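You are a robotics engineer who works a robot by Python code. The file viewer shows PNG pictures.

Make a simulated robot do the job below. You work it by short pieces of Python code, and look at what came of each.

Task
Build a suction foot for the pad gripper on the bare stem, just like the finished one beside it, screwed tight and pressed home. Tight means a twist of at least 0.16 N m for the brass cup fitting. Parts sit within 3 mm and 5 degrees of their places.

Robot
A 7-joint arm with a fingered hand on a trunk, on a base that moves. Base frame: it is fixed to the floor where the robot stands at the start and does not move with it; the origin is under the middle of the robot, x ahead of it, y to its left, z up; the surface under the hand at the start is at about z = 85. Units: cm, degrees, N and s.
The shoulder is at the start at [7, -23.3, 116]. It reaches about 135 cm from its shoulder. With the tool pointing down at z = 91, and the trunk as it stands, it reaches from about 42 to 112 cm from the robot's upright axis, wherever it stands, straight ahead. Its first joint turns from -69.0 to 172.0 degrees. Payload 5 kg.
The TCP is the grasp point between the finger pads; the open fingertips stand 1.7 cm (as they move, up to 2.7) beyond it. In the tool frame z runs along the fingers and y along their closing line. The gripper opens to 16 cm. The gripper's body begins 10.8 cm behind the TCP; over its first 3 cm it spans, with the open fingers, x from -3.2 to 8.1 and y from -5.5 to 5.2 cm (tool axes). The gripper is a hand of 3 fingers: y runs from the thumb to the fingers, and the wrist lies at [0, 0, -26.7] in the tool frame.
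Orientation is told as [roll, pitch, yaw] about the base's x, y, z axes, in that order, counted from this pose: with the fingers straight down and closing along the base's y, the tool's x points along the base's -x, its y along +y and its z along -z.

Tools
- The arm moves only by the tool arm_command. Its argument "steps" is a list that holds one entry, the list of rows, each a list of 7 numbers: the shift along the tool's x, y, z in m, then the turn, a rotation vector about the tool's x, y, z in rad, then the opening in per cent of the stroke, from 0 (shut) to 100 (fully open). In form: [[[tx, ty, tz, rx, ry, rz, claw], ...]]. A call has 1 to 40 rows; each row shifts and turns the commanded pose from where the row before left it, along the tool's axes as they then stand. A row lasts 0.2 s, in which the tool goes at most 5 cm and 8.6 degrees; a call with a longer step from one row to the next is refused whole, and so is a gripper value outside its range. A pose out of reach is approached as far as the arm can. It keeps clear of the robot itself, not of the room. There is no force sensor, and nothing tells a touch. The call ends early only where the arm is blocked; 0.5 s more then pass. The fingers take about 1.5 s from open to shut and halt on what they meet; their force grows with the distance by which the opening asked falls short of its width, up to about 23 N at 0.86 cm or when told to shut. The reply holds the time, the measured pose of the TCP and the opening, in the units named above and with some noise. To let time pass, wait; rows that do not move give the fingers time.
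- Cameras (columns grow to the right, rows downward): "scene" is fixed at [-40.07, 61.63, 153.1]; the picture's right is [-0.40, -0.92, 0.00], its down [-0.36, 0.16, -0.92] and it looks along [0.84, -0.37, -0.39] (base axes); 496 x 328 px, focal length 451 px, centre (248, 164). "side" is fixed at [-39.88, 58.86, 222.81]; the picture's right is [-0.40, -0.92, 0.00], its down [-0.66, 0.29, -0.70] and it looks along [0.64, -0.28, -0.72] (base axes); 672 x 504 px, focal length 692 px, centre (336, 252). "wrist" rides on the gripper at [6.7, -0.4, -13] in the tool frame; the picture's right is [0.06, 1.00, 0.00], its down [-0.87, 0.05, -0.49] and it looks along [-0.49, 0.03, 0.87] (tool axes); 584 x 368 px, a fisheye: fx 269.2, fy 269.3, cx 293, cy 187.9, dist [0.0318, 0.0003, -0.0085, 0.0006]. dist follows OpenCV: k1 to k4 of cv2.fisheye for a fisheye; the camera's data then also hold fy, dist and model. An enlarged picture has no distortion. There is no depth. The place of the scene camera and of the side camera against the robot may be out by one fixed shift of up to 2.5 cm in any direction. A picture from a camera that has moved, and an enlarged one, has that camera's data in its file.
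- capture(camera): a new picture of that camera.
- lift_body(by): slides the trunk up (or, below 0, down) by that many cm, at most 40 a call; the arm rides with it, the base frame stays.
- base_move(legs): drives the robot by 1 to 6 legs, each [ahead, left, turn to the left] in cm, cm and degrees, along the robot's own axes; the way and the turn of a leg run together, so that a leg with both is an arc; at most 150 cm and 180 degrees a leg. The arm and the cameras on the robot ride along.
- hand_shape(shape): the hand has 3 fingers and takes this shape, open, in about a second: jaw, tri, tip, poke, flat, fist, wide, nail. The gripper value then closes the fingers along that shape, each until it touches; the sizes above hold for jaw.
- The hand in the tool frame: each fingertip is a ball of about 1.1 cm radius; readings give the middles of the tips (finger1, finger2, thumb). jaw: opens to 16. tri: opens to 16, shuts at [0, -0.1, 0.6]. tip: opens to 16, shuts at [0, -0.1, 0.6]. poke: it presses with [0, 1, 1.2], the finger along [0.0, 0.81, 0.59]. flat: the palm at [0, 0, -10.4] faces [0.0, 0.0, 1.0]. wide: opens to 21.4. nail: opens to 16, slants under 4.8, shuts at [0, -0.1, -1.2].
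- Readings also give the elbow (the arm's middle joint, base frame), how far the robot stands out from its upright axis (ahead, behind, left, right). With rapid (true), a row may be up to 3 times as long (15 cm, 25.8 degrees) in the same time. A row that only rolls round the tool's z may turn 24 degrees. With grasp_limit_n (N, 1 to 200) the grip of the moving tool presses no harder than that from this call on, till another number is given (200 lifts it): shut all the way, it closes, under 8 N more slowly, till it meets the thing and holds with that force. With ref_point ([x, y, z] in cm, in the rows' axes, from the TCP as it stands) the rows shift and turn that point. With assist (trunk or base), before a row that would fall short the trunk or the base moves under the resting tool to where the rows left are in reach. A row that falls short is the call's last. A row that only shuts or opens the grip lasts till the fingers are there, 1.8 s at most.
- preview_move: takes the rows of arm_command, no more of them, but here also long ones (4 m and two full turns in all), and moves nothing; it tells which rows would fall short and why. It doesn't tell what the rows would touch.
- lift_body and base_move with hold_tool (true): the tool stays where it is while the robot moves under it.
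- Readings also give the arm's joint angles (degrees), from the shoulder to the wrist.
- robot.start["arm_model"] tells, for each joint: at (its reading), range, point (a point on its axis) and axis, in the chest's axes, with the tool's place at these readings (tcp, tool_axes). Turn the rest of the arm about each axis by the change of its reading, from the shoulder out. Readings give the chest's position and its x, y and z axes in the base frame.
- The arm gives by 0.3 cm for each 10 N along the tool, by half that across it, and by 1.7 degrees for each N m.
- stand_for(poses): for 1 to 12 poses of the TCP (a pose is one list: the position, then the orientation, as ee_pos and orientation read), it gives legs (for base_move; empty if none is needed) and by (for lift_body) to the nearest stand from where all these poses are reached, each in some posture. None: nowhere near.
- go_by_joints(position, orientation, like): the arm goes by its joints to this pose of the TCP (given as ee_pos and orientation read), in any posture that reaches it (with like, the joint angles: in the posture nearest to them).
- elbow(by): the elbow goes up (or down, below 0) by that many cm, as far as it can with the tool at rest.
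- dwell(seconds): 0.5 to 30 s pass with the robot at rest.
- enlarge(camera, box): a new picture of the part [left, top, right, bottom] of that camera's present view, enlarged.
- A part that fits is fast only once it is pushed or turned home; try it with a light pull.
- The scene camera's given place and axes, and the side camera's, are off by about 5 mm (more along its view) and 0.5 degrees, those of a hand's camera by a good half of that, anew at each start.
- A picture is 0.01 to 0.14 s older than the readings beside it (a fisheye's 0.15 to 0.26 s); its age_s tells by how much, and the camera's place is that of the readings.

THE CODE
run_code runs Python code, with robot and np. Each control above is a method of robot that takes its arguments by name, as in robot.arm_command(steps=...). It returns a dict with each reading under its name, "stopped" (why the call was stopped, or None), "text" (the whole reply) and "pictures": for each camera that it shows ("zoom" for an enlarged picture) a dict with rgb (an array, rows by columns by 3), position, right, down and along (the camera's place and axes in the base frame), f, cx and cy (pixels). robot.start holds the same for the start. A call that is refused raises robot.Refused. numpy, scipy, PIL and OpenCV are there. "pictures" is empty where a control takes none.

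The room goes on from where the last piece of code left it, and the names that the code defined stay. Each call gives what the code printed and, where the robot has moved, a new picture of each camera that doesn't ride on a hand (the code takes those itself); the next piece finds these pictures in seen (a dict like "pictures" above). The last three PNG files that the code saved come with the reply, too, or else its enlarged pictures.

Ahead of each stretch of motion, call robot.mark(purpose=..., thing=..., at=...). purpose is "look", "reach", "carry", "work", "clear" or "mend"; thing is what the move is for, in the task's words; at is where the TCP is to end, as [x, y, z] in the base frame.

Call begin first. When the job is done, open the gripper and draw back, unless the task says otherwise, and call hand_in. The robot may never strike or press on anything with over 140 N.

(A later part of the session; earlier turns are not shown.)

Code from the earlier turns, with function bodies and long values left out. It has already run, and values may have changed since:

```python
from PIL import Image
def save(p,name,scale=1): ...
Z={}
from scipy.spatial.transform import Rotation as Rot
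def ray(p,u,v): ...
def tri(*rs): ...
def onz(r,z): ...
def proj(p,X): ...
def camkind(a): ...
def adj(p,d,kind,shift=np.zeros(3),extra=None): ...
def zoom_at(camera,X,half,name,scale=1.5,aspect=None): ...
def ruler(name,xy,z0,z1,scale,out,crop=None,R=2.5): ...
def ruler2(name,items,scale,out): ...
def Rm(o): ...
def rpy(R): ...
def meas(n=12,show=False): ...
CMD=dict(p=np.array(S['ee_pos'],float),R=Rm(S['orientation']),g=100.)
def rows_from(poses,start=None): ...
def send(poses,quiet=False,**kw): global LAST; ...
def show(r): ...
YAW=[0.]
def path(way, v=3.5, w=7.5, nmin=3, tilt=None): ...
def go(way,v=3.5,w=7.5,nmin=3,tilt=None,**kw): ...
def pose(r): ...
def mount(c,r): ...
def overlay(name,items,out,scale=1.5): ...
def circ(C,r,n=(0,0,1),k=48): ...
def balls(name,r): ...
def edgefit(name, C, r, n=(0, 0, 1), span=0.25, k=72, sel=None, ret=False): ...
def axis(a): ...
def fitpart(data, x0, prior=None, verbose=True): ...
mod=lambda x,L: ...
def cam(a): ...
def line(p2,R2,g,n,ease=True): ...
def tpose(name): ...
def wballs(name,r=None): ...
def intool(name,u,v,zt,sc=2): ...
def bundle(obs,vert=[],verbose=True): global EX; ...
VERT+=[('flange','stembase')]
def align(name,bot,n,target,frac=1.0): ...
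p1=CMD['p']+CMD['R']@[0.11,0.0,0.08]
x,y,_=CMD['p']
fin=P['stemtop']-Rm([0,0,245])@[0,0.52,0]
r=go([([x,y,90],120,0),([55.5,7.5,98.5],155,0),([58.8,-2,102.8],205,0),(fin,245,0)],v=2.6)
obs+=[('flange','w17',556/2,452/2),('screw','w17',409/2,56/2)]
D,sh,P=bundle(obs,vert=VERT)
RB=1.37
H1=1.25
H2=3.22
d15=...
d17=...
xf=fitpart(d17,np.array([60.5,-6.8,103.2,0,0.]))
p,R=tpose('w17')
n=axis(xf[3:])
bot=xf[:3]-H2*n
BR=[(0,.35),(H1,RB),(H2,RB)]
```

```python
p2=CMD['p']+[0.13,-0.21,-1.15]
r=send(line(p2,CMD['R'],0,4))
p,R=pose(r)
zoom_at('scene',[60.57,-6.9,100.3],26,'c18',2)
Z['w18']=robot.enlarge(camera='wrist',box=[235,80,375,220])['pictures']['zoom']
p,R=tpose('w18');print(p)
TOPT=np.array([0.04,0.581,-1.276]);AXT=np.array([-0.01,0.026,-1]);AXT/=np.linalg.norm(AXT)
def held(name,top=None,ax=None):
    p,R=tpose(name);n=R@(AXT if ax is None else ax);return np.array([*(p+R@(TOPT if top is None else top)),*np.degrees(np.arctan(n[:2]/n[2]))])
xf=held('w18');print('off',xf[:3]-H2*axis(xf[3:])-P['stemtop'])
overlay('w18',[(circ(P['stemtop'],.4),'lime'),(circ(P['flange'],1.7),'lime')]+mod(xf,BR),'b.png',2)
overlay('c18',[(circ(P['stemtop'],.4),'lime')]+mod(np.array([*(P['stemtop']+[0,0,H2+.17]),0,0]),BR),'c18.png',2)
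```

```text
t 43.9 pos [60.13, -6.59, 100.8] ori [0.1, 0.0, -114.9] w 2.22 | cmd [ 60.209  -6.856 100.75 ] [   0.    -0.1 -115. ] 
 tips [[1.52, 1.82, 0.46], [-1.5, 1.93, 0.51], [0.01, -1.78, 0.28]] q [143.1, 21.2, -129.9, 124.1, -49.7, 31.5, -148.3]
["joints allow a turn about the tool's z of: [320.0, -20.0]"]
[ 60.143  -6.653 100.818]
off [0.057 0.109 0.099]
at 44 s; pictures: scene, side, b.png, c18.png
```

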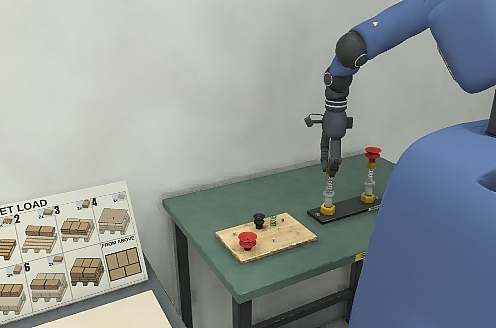

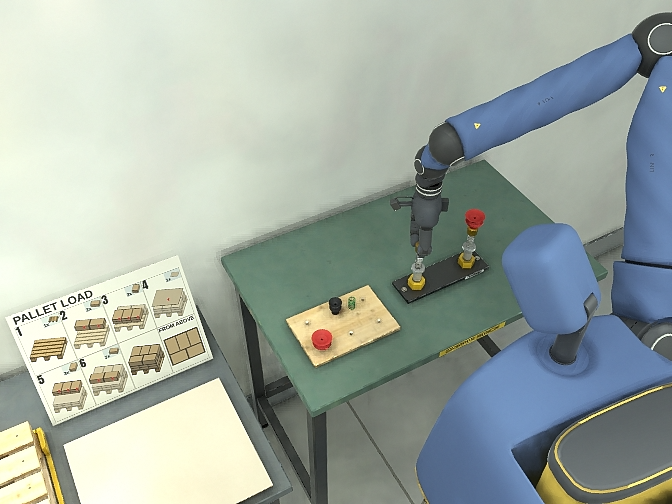

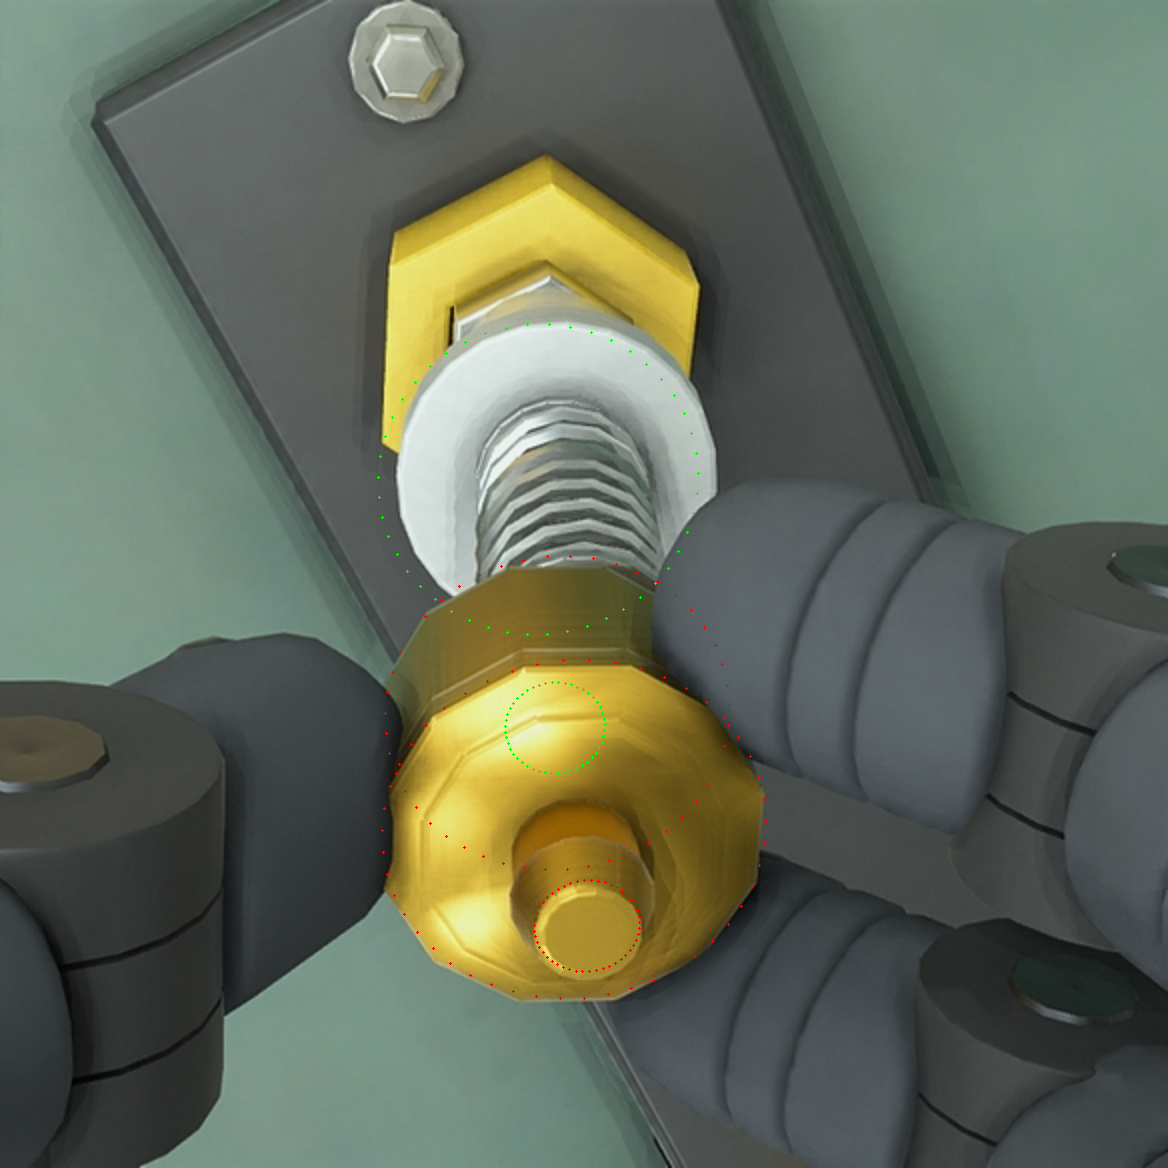

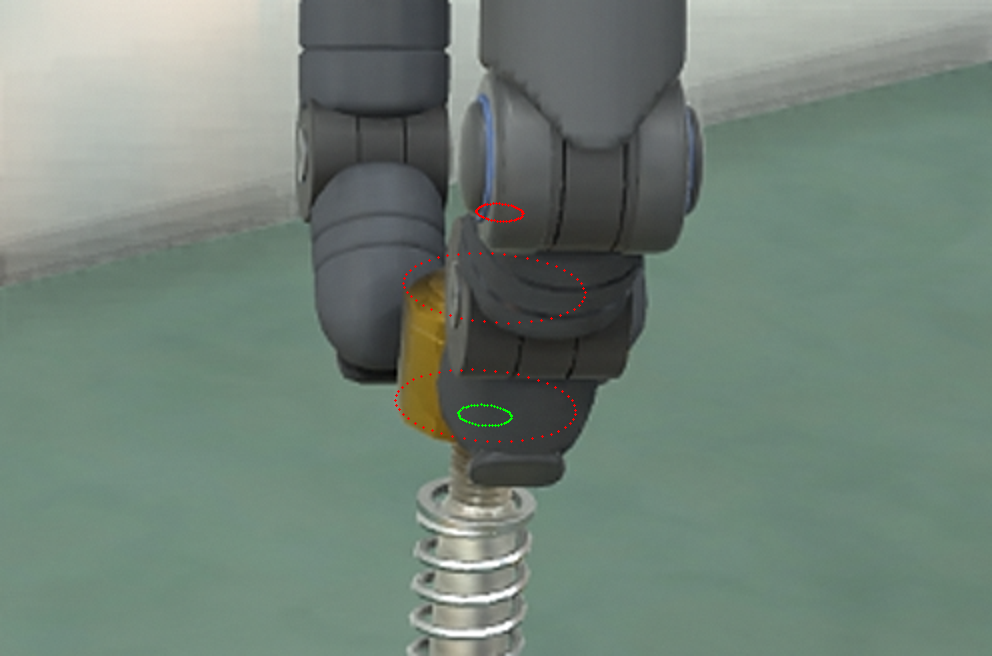

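```python
Z['w18b']=robot.enlarge(camera='wrist',box=[235,80,375,220])['pictures']['zoom']
print(Z['w18b']['position'],Z['w18']['position'],Z['w18b']['age_s'])
for nm in ['w17','w18','w18b']:
    C=P['flange'].copy();p,R=tpose(nm)
    for it in range(2): C,rr,e=edgefit(nm,C,1.68,span=0.3 if it==0 else .1,sel=lambda e:e@R[:,0]>-0.25)
    print(nm,C-P['flange'],R.T@(C-P['flange']),rr,e)
save(Z['w18b'],'b.png',2)
```

```text
[ 62.61  -0.45 113.7 ] [ 62.61  -0.45 113.7 ] 0.216
w17 [-0.005 -0.059  0.   ] [-0.056  0.02   0.   ] 1.6980720001399479 0.0061706902961147225
w18 [ 0.194 -0.05   0.   ] [0.037 0.197 0.   ] 1.6970779605969863 0.004970507293795889
w18b [ 0.193 -0.047  0.   ] [0.039 0.194 0.   ] 1.6984372829741141 0.005623774645786006
at 44 s; pictures: b.png
```

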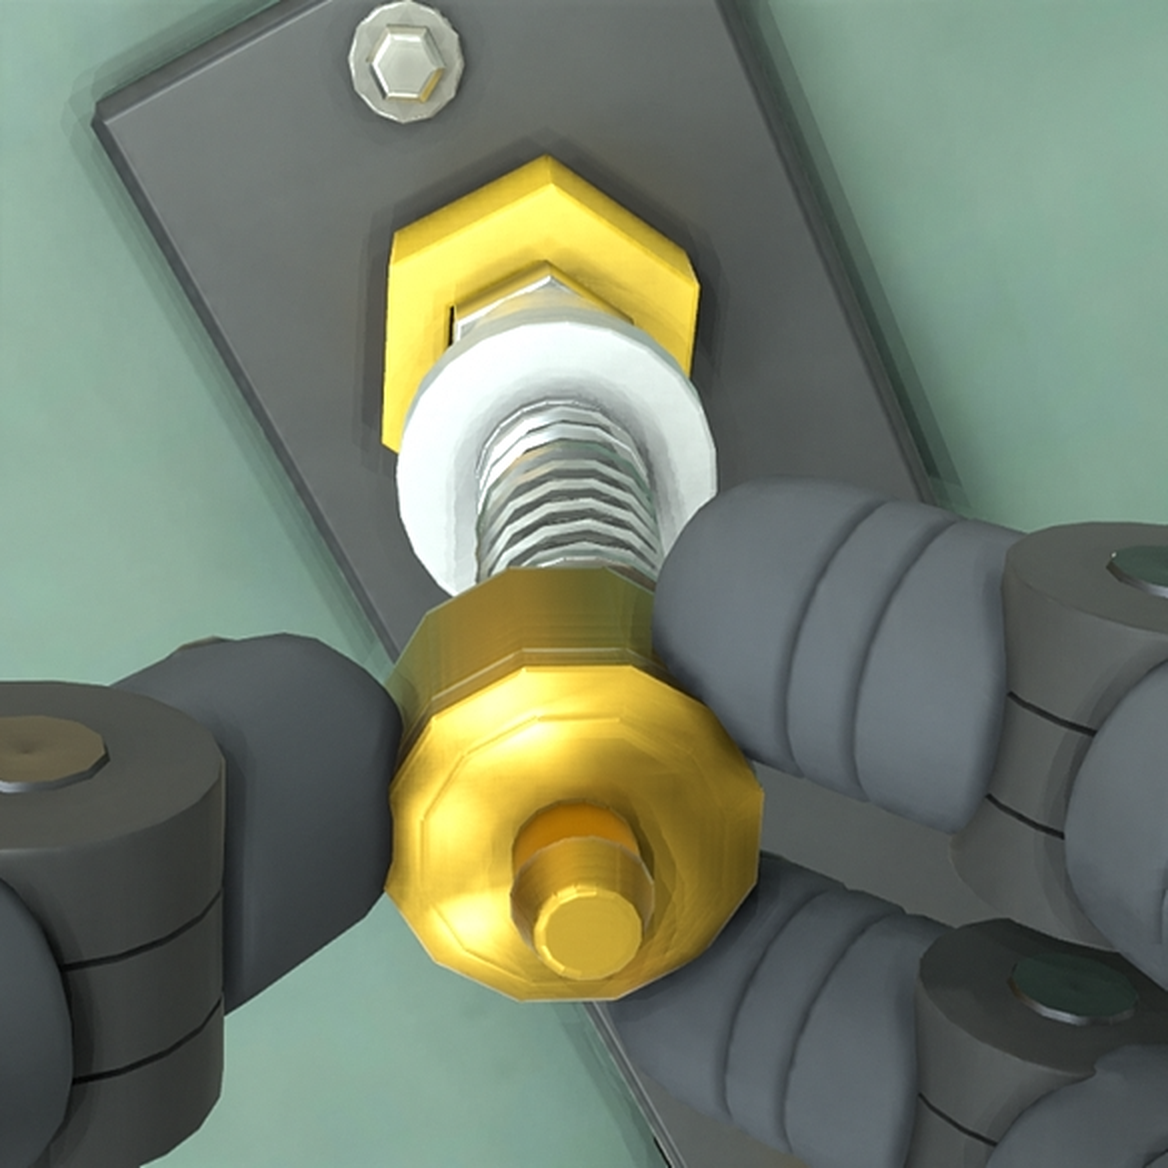

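```python
def stemoff(nm,top=None,ax=None,L=None):
    C=P['flange'].copy();p,R=tpose(nm)
    for it in range(2): C,rr,e=edgefit(nm,C,1.68,span=0.3 if it==0 else .1,sel=lambda e:e@R[:,0]>-0.25)
    x=held(nm,top,ax);b=x[:3]-(L or H2)*axis(x[3:])
    o=b-P['stemtop']-(C-P['flange'])
    print(nm,'flange shift',R.T@(C-P['flange']),'r',round(rr,3),'part end - tip, world',o,'tool',R.T@o,'tcp',p-(C-P['flange']))
    return o
stemoff('w17');stemoff('w18')
p2=CMD['p']+CMD['R']@[-0.02,0.16,0.1]
r=send([(p2,CMD['R'],0)])
zoom_at('scene',[60.57,-6.9,100.3],26,'c19',2)
Z['w19']=robot.enlarge(camera='wrist',box=[235,80,375,220])['pictures']['zoom'];save(Z['w19'],'b.png',2)
stemoff('w19')
```

```text
w17 flange shift [-0.056  0.02   0.   ] r 1.698 part end - tip, world [-0.135  0.279  1.316] tool [ 0.195 -0.239 -1.317] tcp [ 59.95   -6.479 102.035]
w18 flange shift [0.037 0.197 0.   ] r 1.697 part end - tip, world [-0.137  0.159  0.099] tool [ 0.086 -0.191 -0.099] tcp [ 59.949  -6.604 100.818]
t 44.4 pos [60.24, -6.83, 100.73] ori [0.0, 0.0, -115.0] w 2.22 | cmd [ 60.345  -6.942 100.65 ] [   0.    -0.1 -115. ] 
 tips [[1.52, 1.82, 0.46], [-1.5, 1.93, 0.51], [0.01, -1.78, 0.28]] q [143.0, 21.3, -130.0, 124.1, -49.8, 31.4, -148.4]
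["joints allow a turn about the tool's z of: [320.0, -20.0]"]
w19 flange shift [ 0.25  -0.029 -0.   ] r 1.666 part end - tip, world [ 0.091 -0.431  0.096] tool [-0.351  0.266 -0.095] tcp [ 60.178  -7.19  100.814]
at 44 s; pictures: scene, side, c19.png, b.png
```

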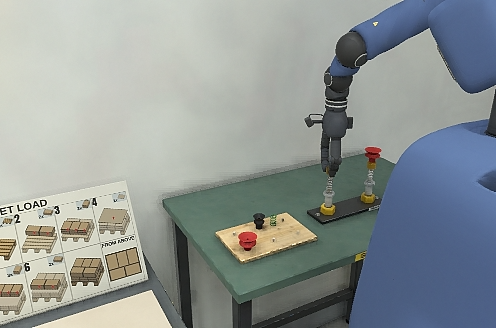

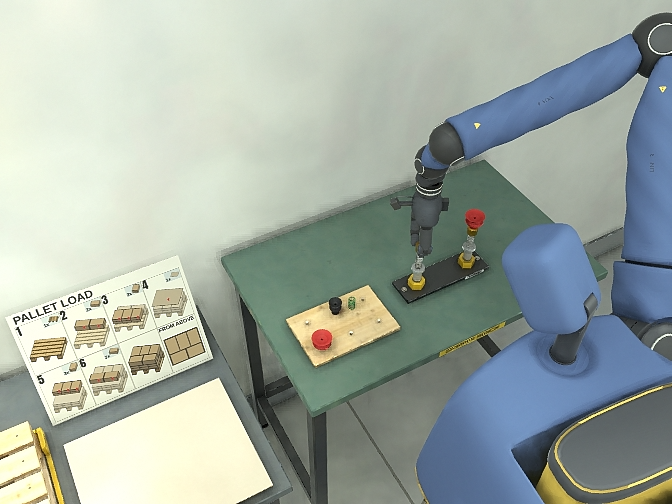

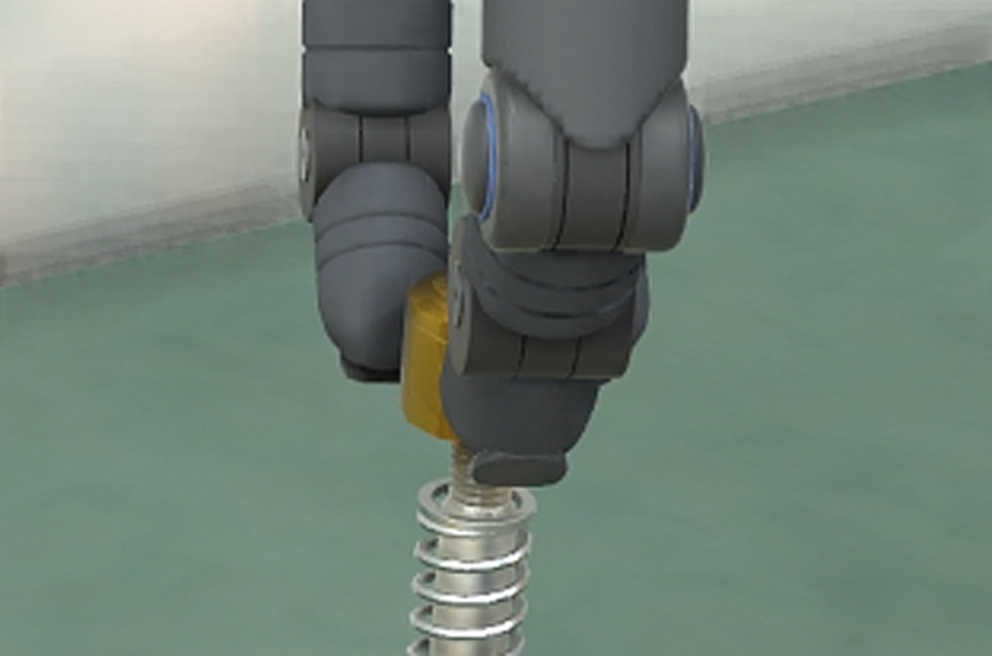

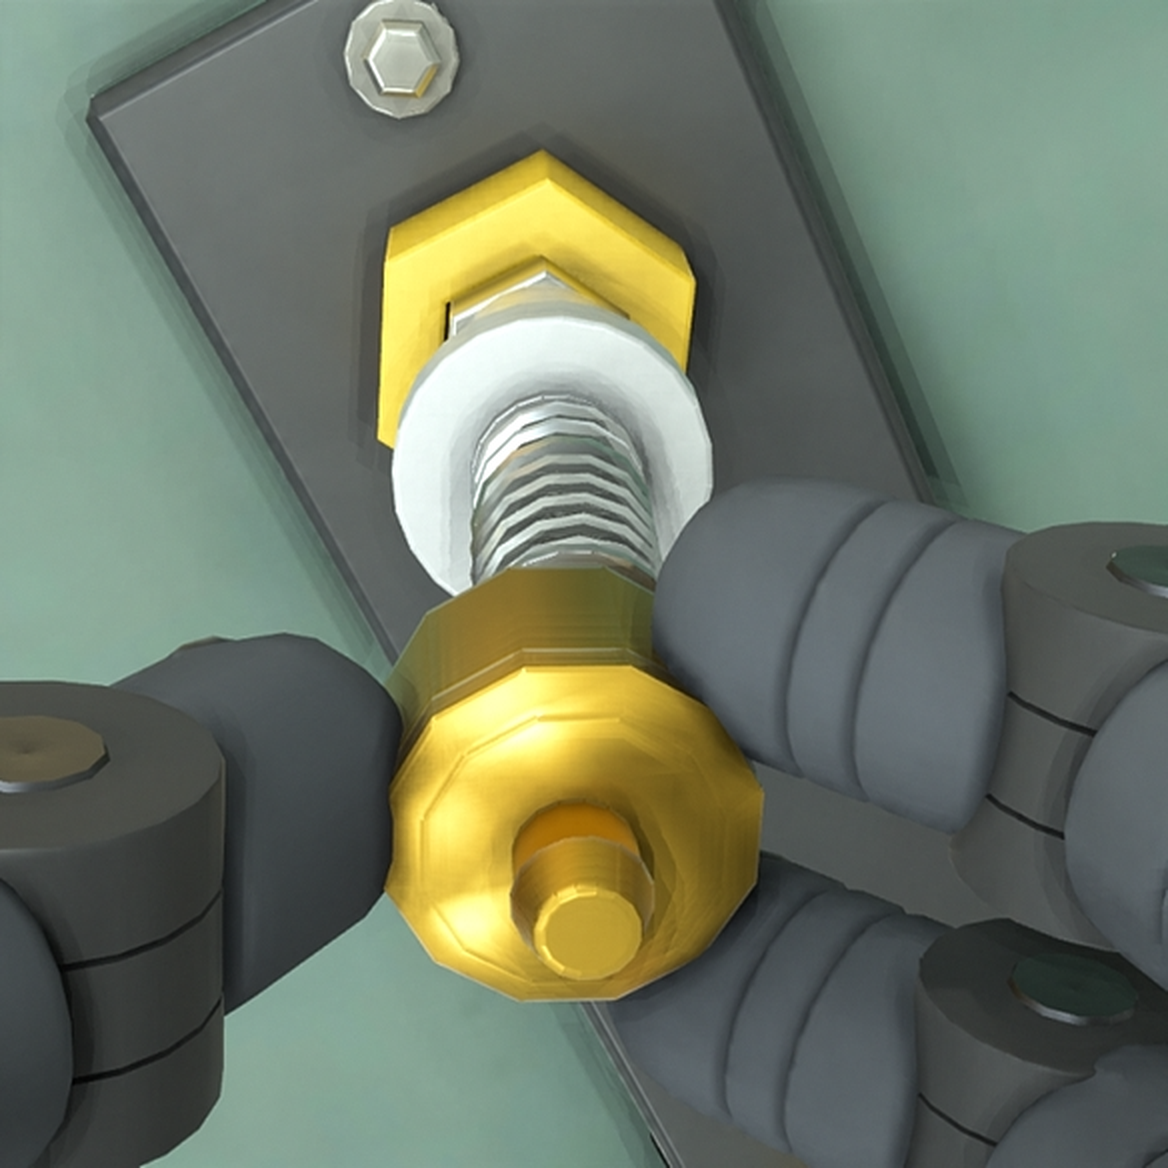

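```python
def flange_tool(nm,guess):
    # flange centre in the tool frame, from its rim (radius 1.70), whatever the reported pose
    p,R=tpose(nm);C=p+R@np.array(guess)
    best=None
    for dx in (-.15,0,.15):
        for dy in (-.15,0,.15):
            C1=C+R@[dx,dy,0]
            for it in range(2): C1,rr,e=edgefit(nm,C1,1.69,span=0.12 if it==0 else .06,sel=lambda e:e@R[:,0]>-0.25)
            sc=e+abs(rr-1.7)*0.1
            if best is None or sc<best[0]:best=(sc,C1,rr,e)
    _,C1,rr,e=best
    return R.T@(C1-p),rr,e
for nm,z in (('w17',9.5),('w18',8.3),('w19',8.3)): print(nm,flange_tool(nm,[0,.65,z]))
q=CMD['p']+CMD['R']@[0.02,0.11,0];Rc=CMD['R'].copy()
r=send([(q+[0,0,-dz],Rc,0) for dz in (0.03,0.15,0.3,0.45,0.6)])
zoom_at('scene',[60.57,-6.9,100.3],26,'c20',2)
Z['w20']=robot.enlarge(camera='wrist',box=[235,80,375,220])['pictures']['zoom'];save(Z['w20'],'b.png',2)
print(flange_tool('w20',[0,.5,7.7]))
```

```text
w17 (array([-0.145,  0.766,  9.5  ]), np.float64(1.6962279708600543), np.float64(0.004990595817213728))
w18 (array([-0.053,  0.728,  8.3  ]), np.float64(1.6991498947547052), np.float64(0.004425123155587518))
w19 (array([0.001, 0.675, 8.3  ]), np.float64(1.699788019256124), np.float64(0.004456305478012346))
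t 45.8 pos [60.44, -6.93, 100.05] ori [0.1, 0.0, -114.9] w 2.22 | cmd [ 60.453  -6.97  100.05 ] [   0.    -0.1 -115. ] 
 tips [[1.52, 1.82, 0.46], [-1.5, 1.93, 0.51], [0.01, -1.78, 0.28]] q [142.4, 21.3, -130.2, 124.1, -49.7, 30.7, -148.5]
["joints allow a turn about the tool's z of: [320.0, -20.0]"]
(array([-0.047,  0.383,  7.7  ]), np.float64(1.7027830666868924), np.float64(0.005013643805657164))
at 46 s; pictures: scene, side, c20.png, b.png
```

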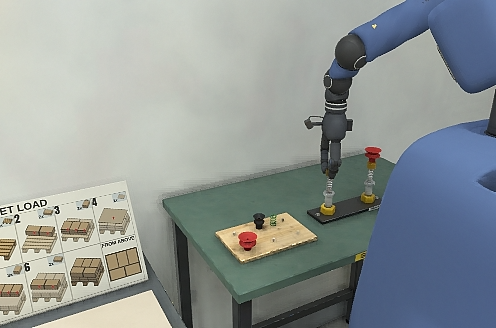

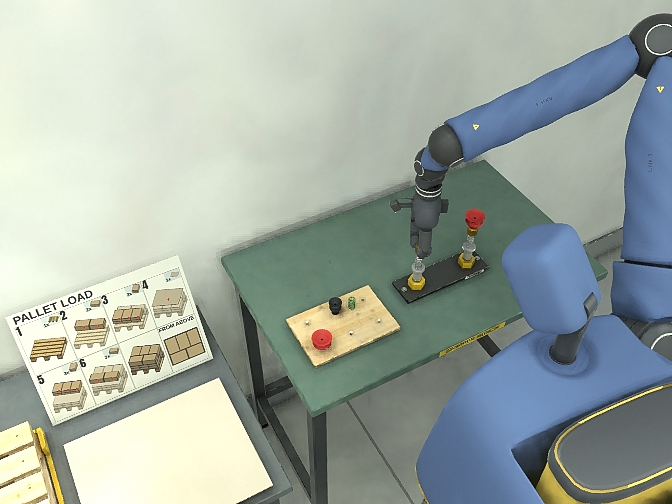

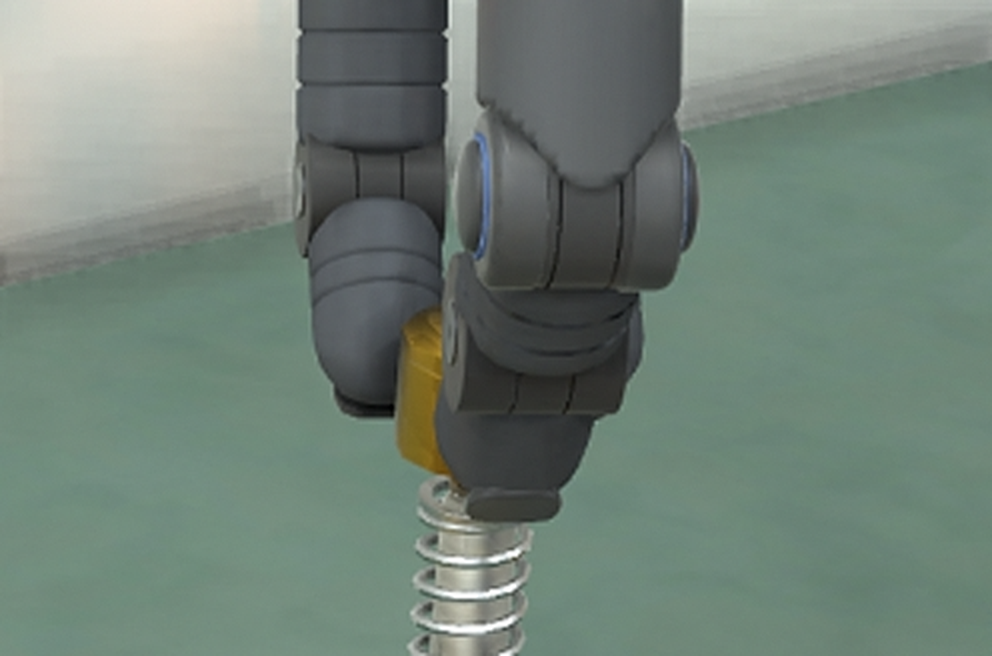

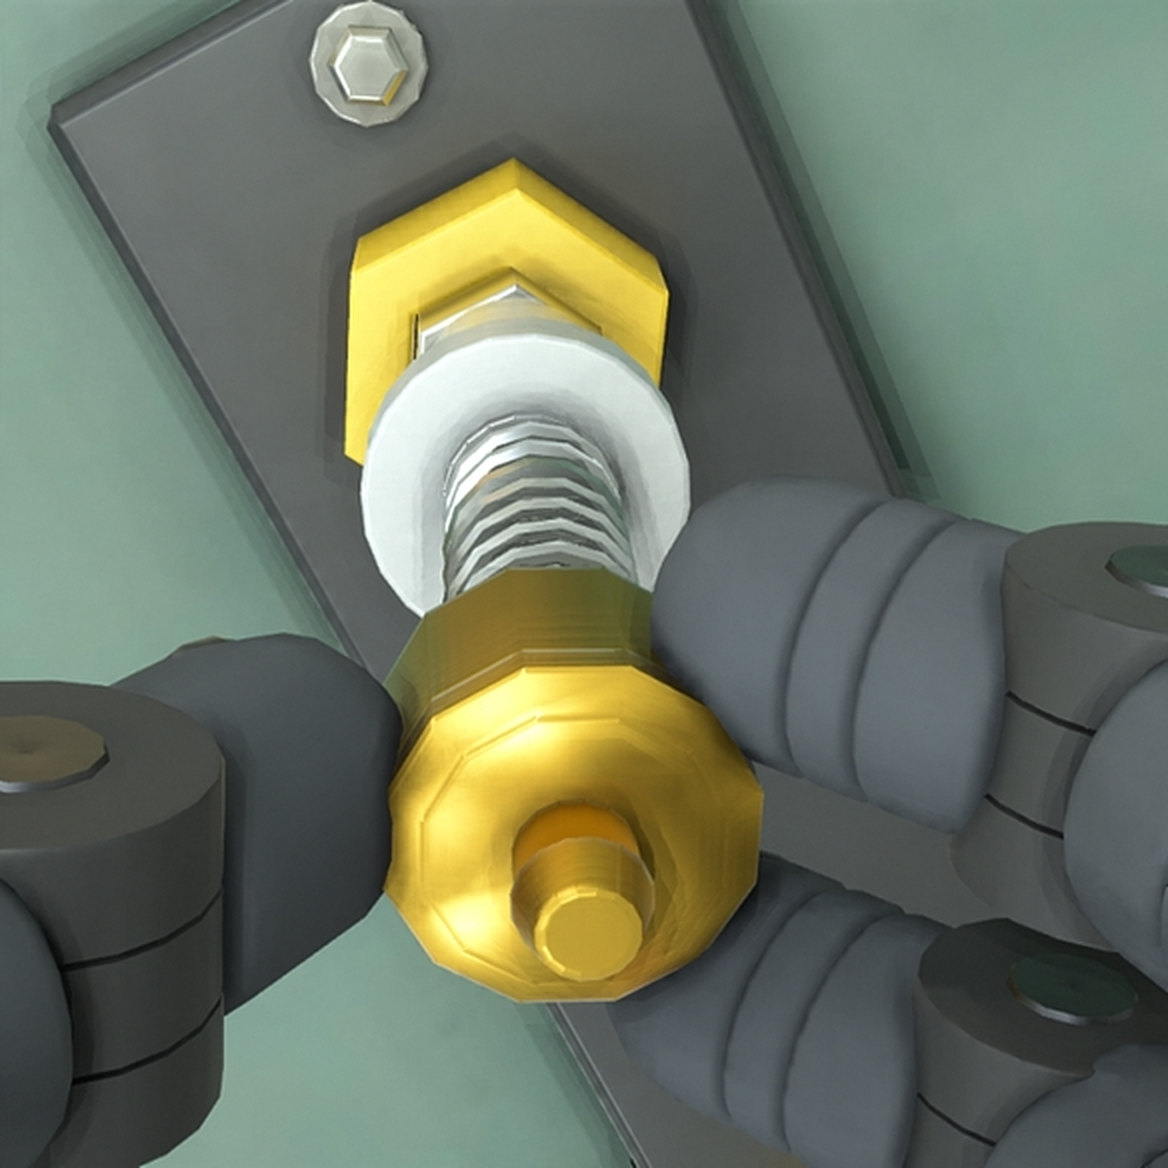

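```python
q=CMD['p']+CMD['R']@[-0.03,-0.08,0]
r=send([(q+[0,0,-dz],Rc,0) for dz in (0.12,0.25,0.38,0.45,0.45)])
zoom_at('scene',[60.57,-6.9,100.3],26,'c21',2)
Z['w21']=robot.enlarge(camera='wrist',box=[235,80,375,220])['pictures']['zoom'];save(Z['w21'],'b.png',2)
print(flange_tool('w21',[0,.5,7.25]))
```

```text
t 46.9 pos [60.46, -6.89, 99.82] ori [0.2, 0.0, -115.0] w 2.22 | cmd [60.368 -6.963 99.6  ] [   0.    -0.1 -115. ] 
 tips [[1.52, 1.82, 0.46], [-1.55, 1.84, 0.45], [0.06, -1.97, 0.3]] q [142.3, 21.3, -130.2, 124.2, -49.7, 30.4, -148.5]
["joints allow a turn about the tool's z of: [320.0, -20.0]"]
(array([0.041, 0.391, 7.25 ]), np.float64(1.6914271347743701), np.float64(0.0035544885207487997))
at 47 s; pictures: scene, side, c21.png, b.png
```

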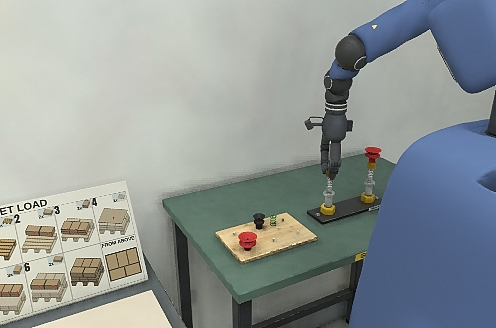

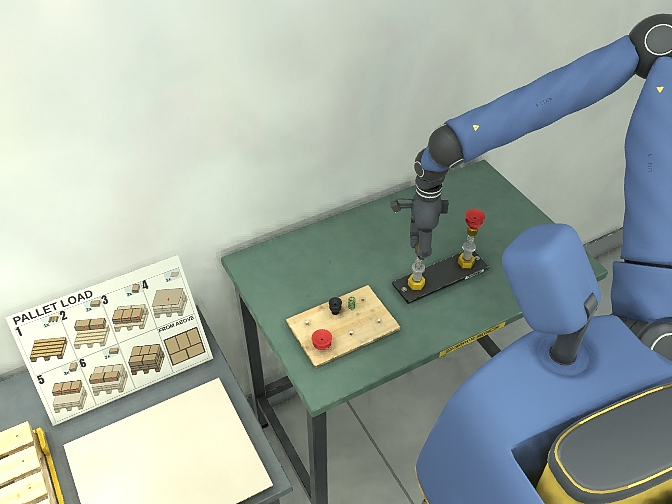

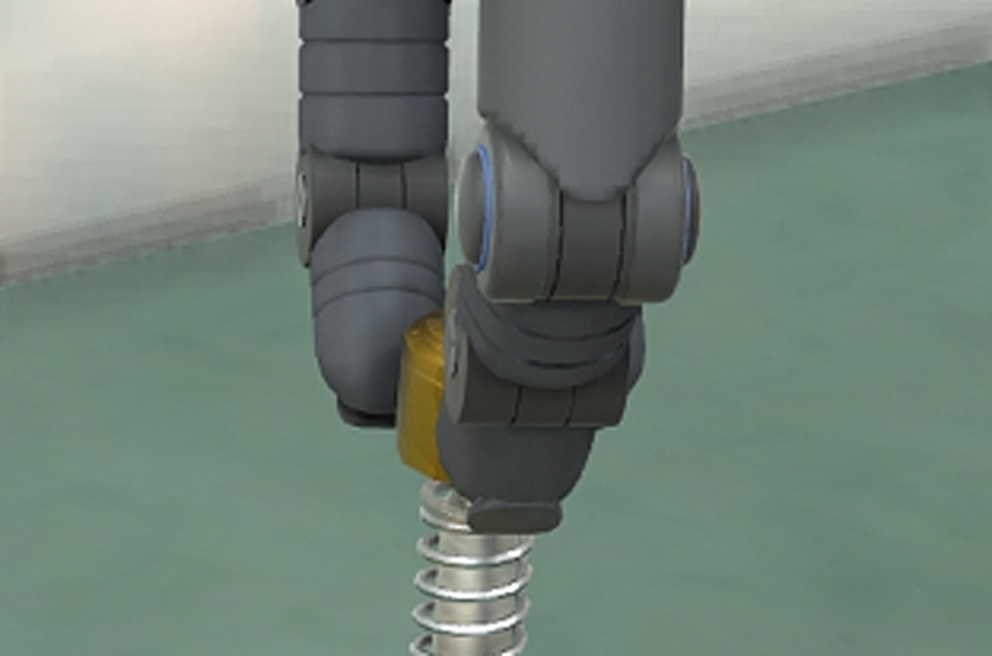

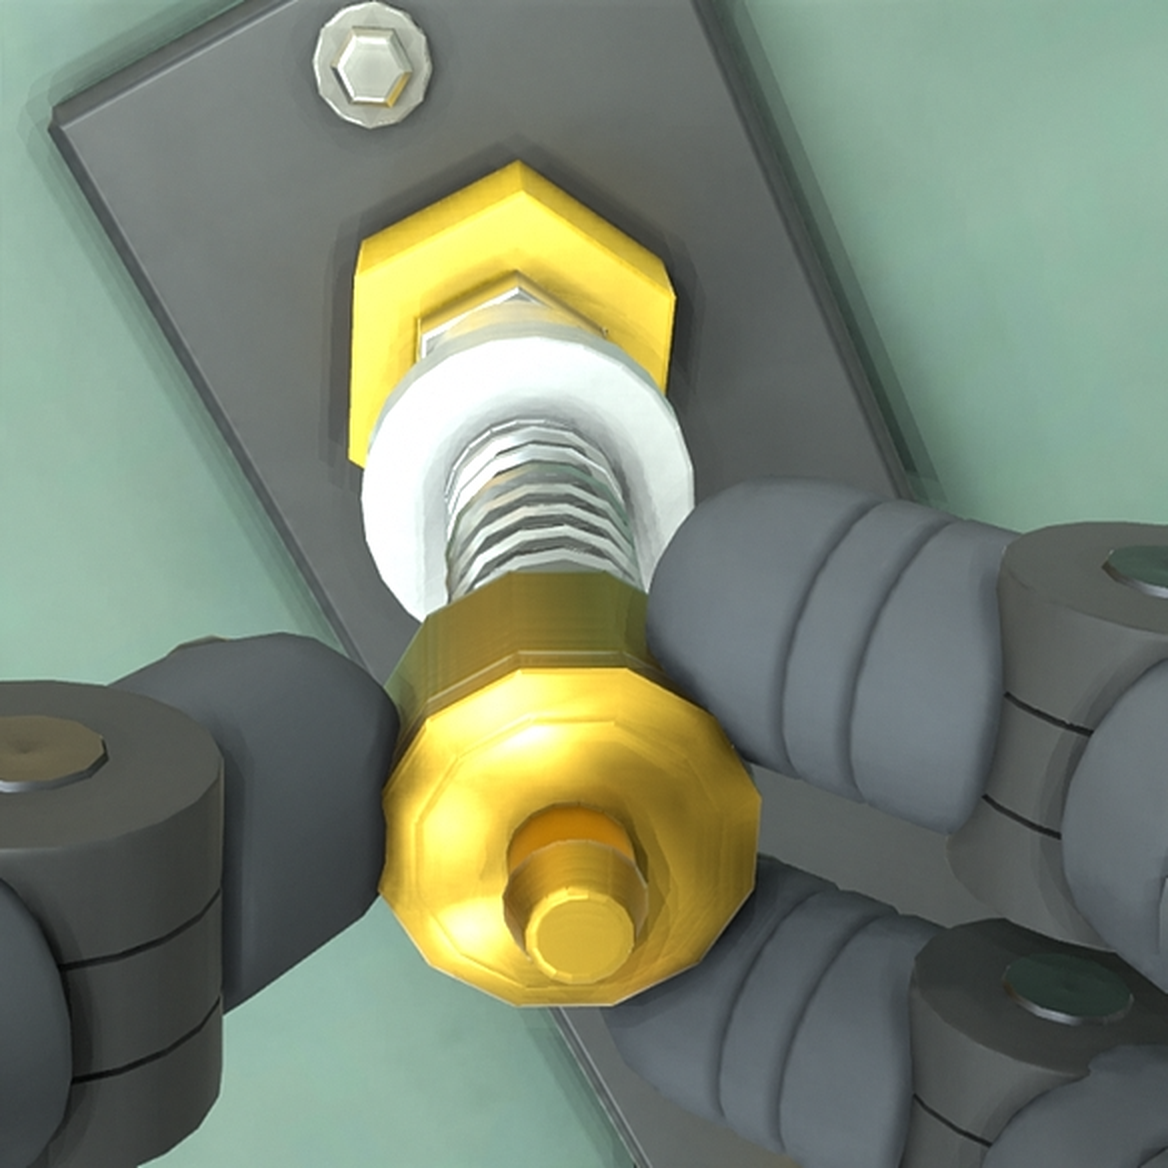

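```python
REF=np.array([0.09,0.42,0.])
AX=CMD['p']+CMD['R']@REF;print(AX)
def roll(deg,dz=0,g=None,step=20.,g1=None):
    # + is clockwise seen from above; turns about the point REF of the tool
    n=int(np.ceil(abs(deg)/step))+1
    k=np.arange(n)+.5;sp=np.minimum(1,np.minimum(k,n-k)/1.0);u=np.cumsum(sp)/sp.sum()
    c=CMD['p']+CMD['R']@REF;g=CMD['g'] if g is None else g;out=[]
    for t in u:
        R=CMD['R']@Rot.from_rotvec([0,0,np.radians(deg*t)]).as_matrix()
        out.append((c+R[:,2]*dz*t-R@REF,R,g if g1 is None else g+(g1-g)*t))
    return out
robot.mark(purpose='work',thing='brass cup fitting',at=[60.3,-7.3,99.5])
ps=roll(305,0.08);ps.append(ps[-1])
r=send(ps);YAW[0]-=305
zoom_at('scene',[60.57,-6.9,100.3],26,'c22',2)
Z['w22']=robot.enlarge(camera='wrist',box=[235,80,375,220])['pictures']['zoom'];save(Z['w22'],'b.png',2)
print(flange_tool('w22',[0,.5,7.2]))
```

```text
[60.787 -7.059 99.6  ]
t 50.9 pos [60.45, -7.19, 99.74] ori [0.1, 0.1, -59.7] w 2.14 | cmd [60.468 -7.347 99.521] [ -0.08  -0.06 -60.  ] 
 tips [[1.52, 1.82, 0.46], [-1.55, 1.84, 0.45], [0.0, -1.83, 0.37]] q [127.3, 29.2, -110.4, 123.2, -71.2, 26.0, 152.3]
["joints allow a turn about the tool's z of: [20.0, -330.0]"]
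(array([0.054, 0.463, 7.199]), np.float64(1.6931825346303475), np.float64(0.00366587046166833))
at 51 s; pictures: scene, side, c22.png, b.png
```

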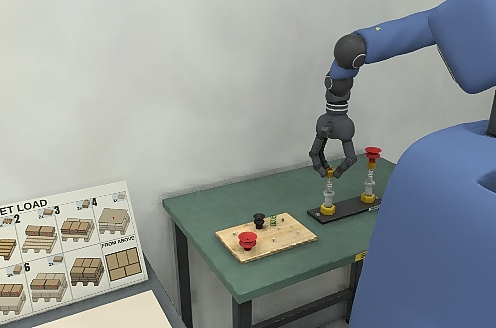

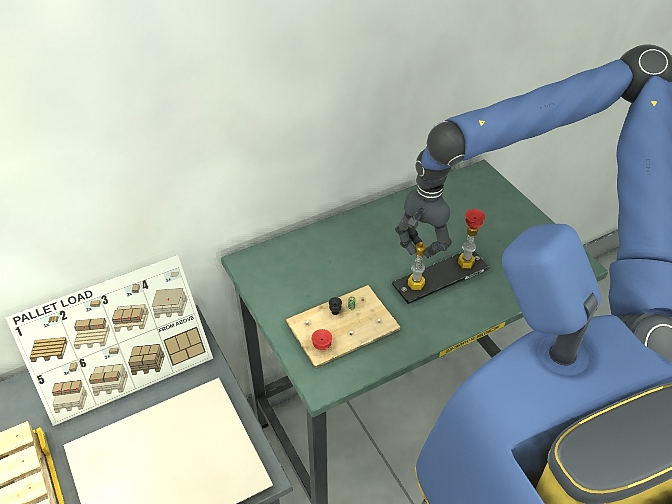

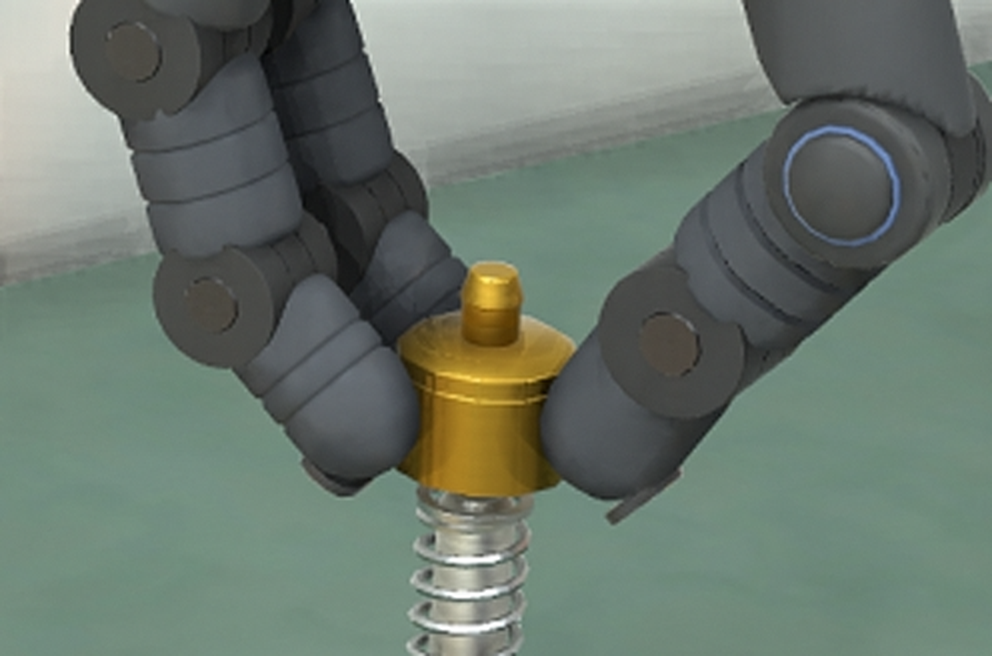

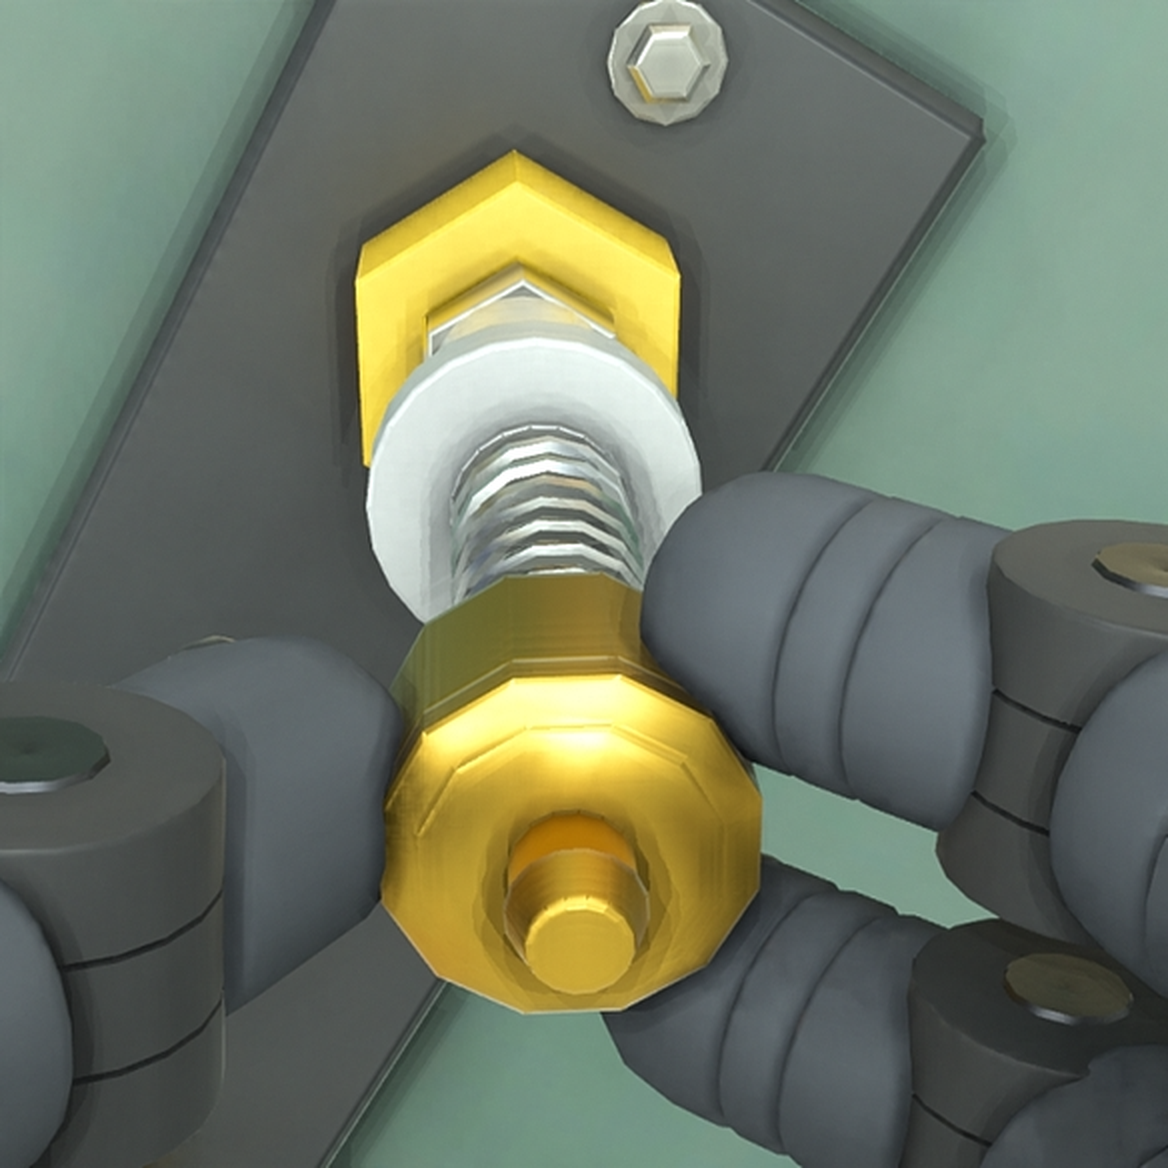

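```python
def zfit(nm,sc,xy,rad,px,front=True):
    c=cam(nm);out=[]
    for u,v in px:
        o,d=ray(c,u/sc,v/sc)
        if rad==0:
            t=((np.array(xy)-o[:2])@d[:2])/(d[:2]@d[:2])
        else:
            a=d[:2]@d[:2];b=2*(o[:2]-xy)@d[:2];cc=(o[:2]-xy)@(o[:2]-xy)-rad**2
            t=(-b+(-1 if front else 1)*np.sqrt(max(0,b*b-4*a*cc)))/(2*a)
        out.append(round(float(o[2]+t*d[2]),3))
    return out
S0=P['stemtop'][:2];F0=P['fhole'][:2]
print('barb top',zfit('c22',2,S0,0,[(493,271)]),'bottom',zfit('c22',2,S0,1.33,[(480,496)]),'groove',zfit('c22',2,S0,1.33,[(485,404)]))
print('fin bottom',zfit('c_f2',3,F0,1.33,[(725,632)]),'groove',zfit('c_f2',3,F0,1.33,[(735,517)]),'flange',zfit('c_f',2,F0,1.7,[(468,416)]),'ours',zfit('c14s',2,S0,1.7,[(478,494)]))
def crop(nm,box,sc,out=None):
    im=Image.fromarray(Z[nm]['rgb'].astype('uint8'));im=im.crop([b/2 for b in box]);return im.resize((int(im.width*sc),int(im.height*sc)),Image.BICUBIC)
ims=[crop(k,(360,240,600,620),4) for k in('c20','c21','c22')]
c=Image.new('RGB',(sum(i.width for i in ims),ims[0].height));x=0
for i in ims:c.paste(i,(x,0));x+=i.width
c.save('a.png')
```

```text
barb top [101.194] bottom [98.005] groove [99.544]
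fin bottom [97.4] groove [98.948] flange [92.372] ours [92.536]
at 51 s; pictures: a.png
```

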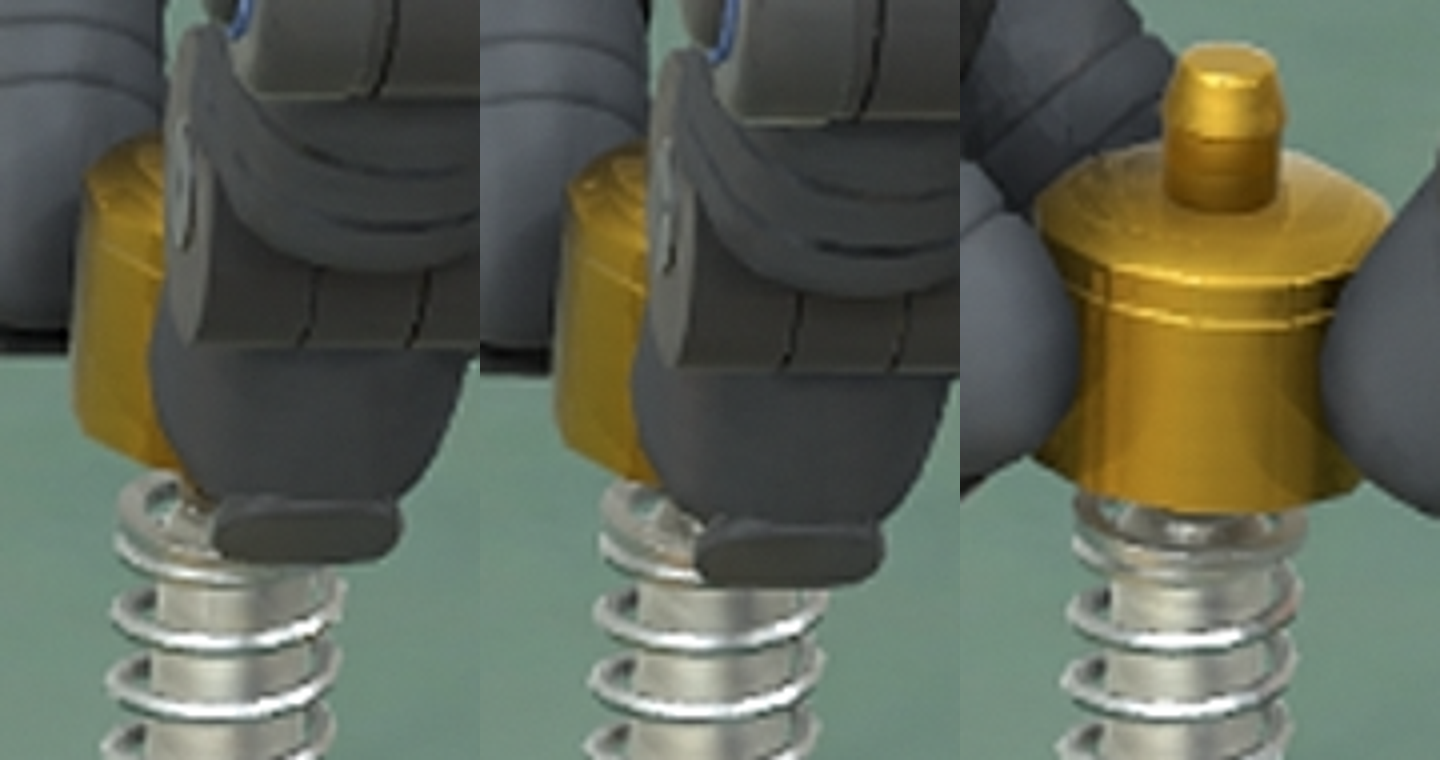

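```python
def stroke(back,fwd,dz_back,dz_fwd,lim=14,step=21.):
    ps=[(CMD['p'],CMD['R'],25)];send(ps,quiet=True)
    ps=roll(-back,dz_back,g=25,step=23.);ps.append((ps[-1][0],ps[-1][1],0));r=send(ps,grasp_limit_n=lim);YAW[0]+=back
    if r['stopped']: return r
    ps=[(CMD['p'],CMD['R'],0)]+roll(fwd,dz_fwd,step=step);r=send(ps);YAW[0]-=fwd
    return r
r=stroke(305,308,-0.03,0.13)
zoom_at('scene',[60.57,-6.9,100.3],26,'c23',2)
Z['w23']=robot.enlarge(camera='wrist',box=[235,80,375,220])['pictures']['zoom'];save(Z['w23'],'b.png',2)
print(flange_tool('w23',[0,.5,7.0]))
```

```text
t 57.1 pos [60.36, -6.91, 99.46] ori [0.1, 0.0, -114.8] w 1.93 | cmd [60.368 -6.964 99.55 ] [   0.    -0.1 -115. ] 
 tips [[1.5, 2.13, 0.65], [-1.49, 1.58, 0.72], [0.03, -2.32, 0.49]] q [141.2, 21.8, -129.3, 124.2, -50.9, 29.9, -148.9]
["joints allow a turn about the tool's z of: [320.0, -20.0]"]
t 61.1 pos [60.53, -7.18, 99.49] ori [0.1, 0.1, -62.7] w 1.64 | cmd [60.453 -7.331 99.421] [ -0.08  -0.06 -63.  ] 
 tips [[1.52, 1.8, 0.64], [-1.49, 1.58, 0.72], [-0.05, -1.94, 0.53]] q [126.5, 29.3, -109.6, 123.4, -71.9, 25.5, 155.3]
["joints allow a turn about the tool's z of: [10.0, -330.0]"]
(array([0.061, 0.385, 7.001]), np.float64(1.69945468262509), np.float64(0.005811929661976412))
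at 61 s; pictures: scene, side, c23.png, b.png
```

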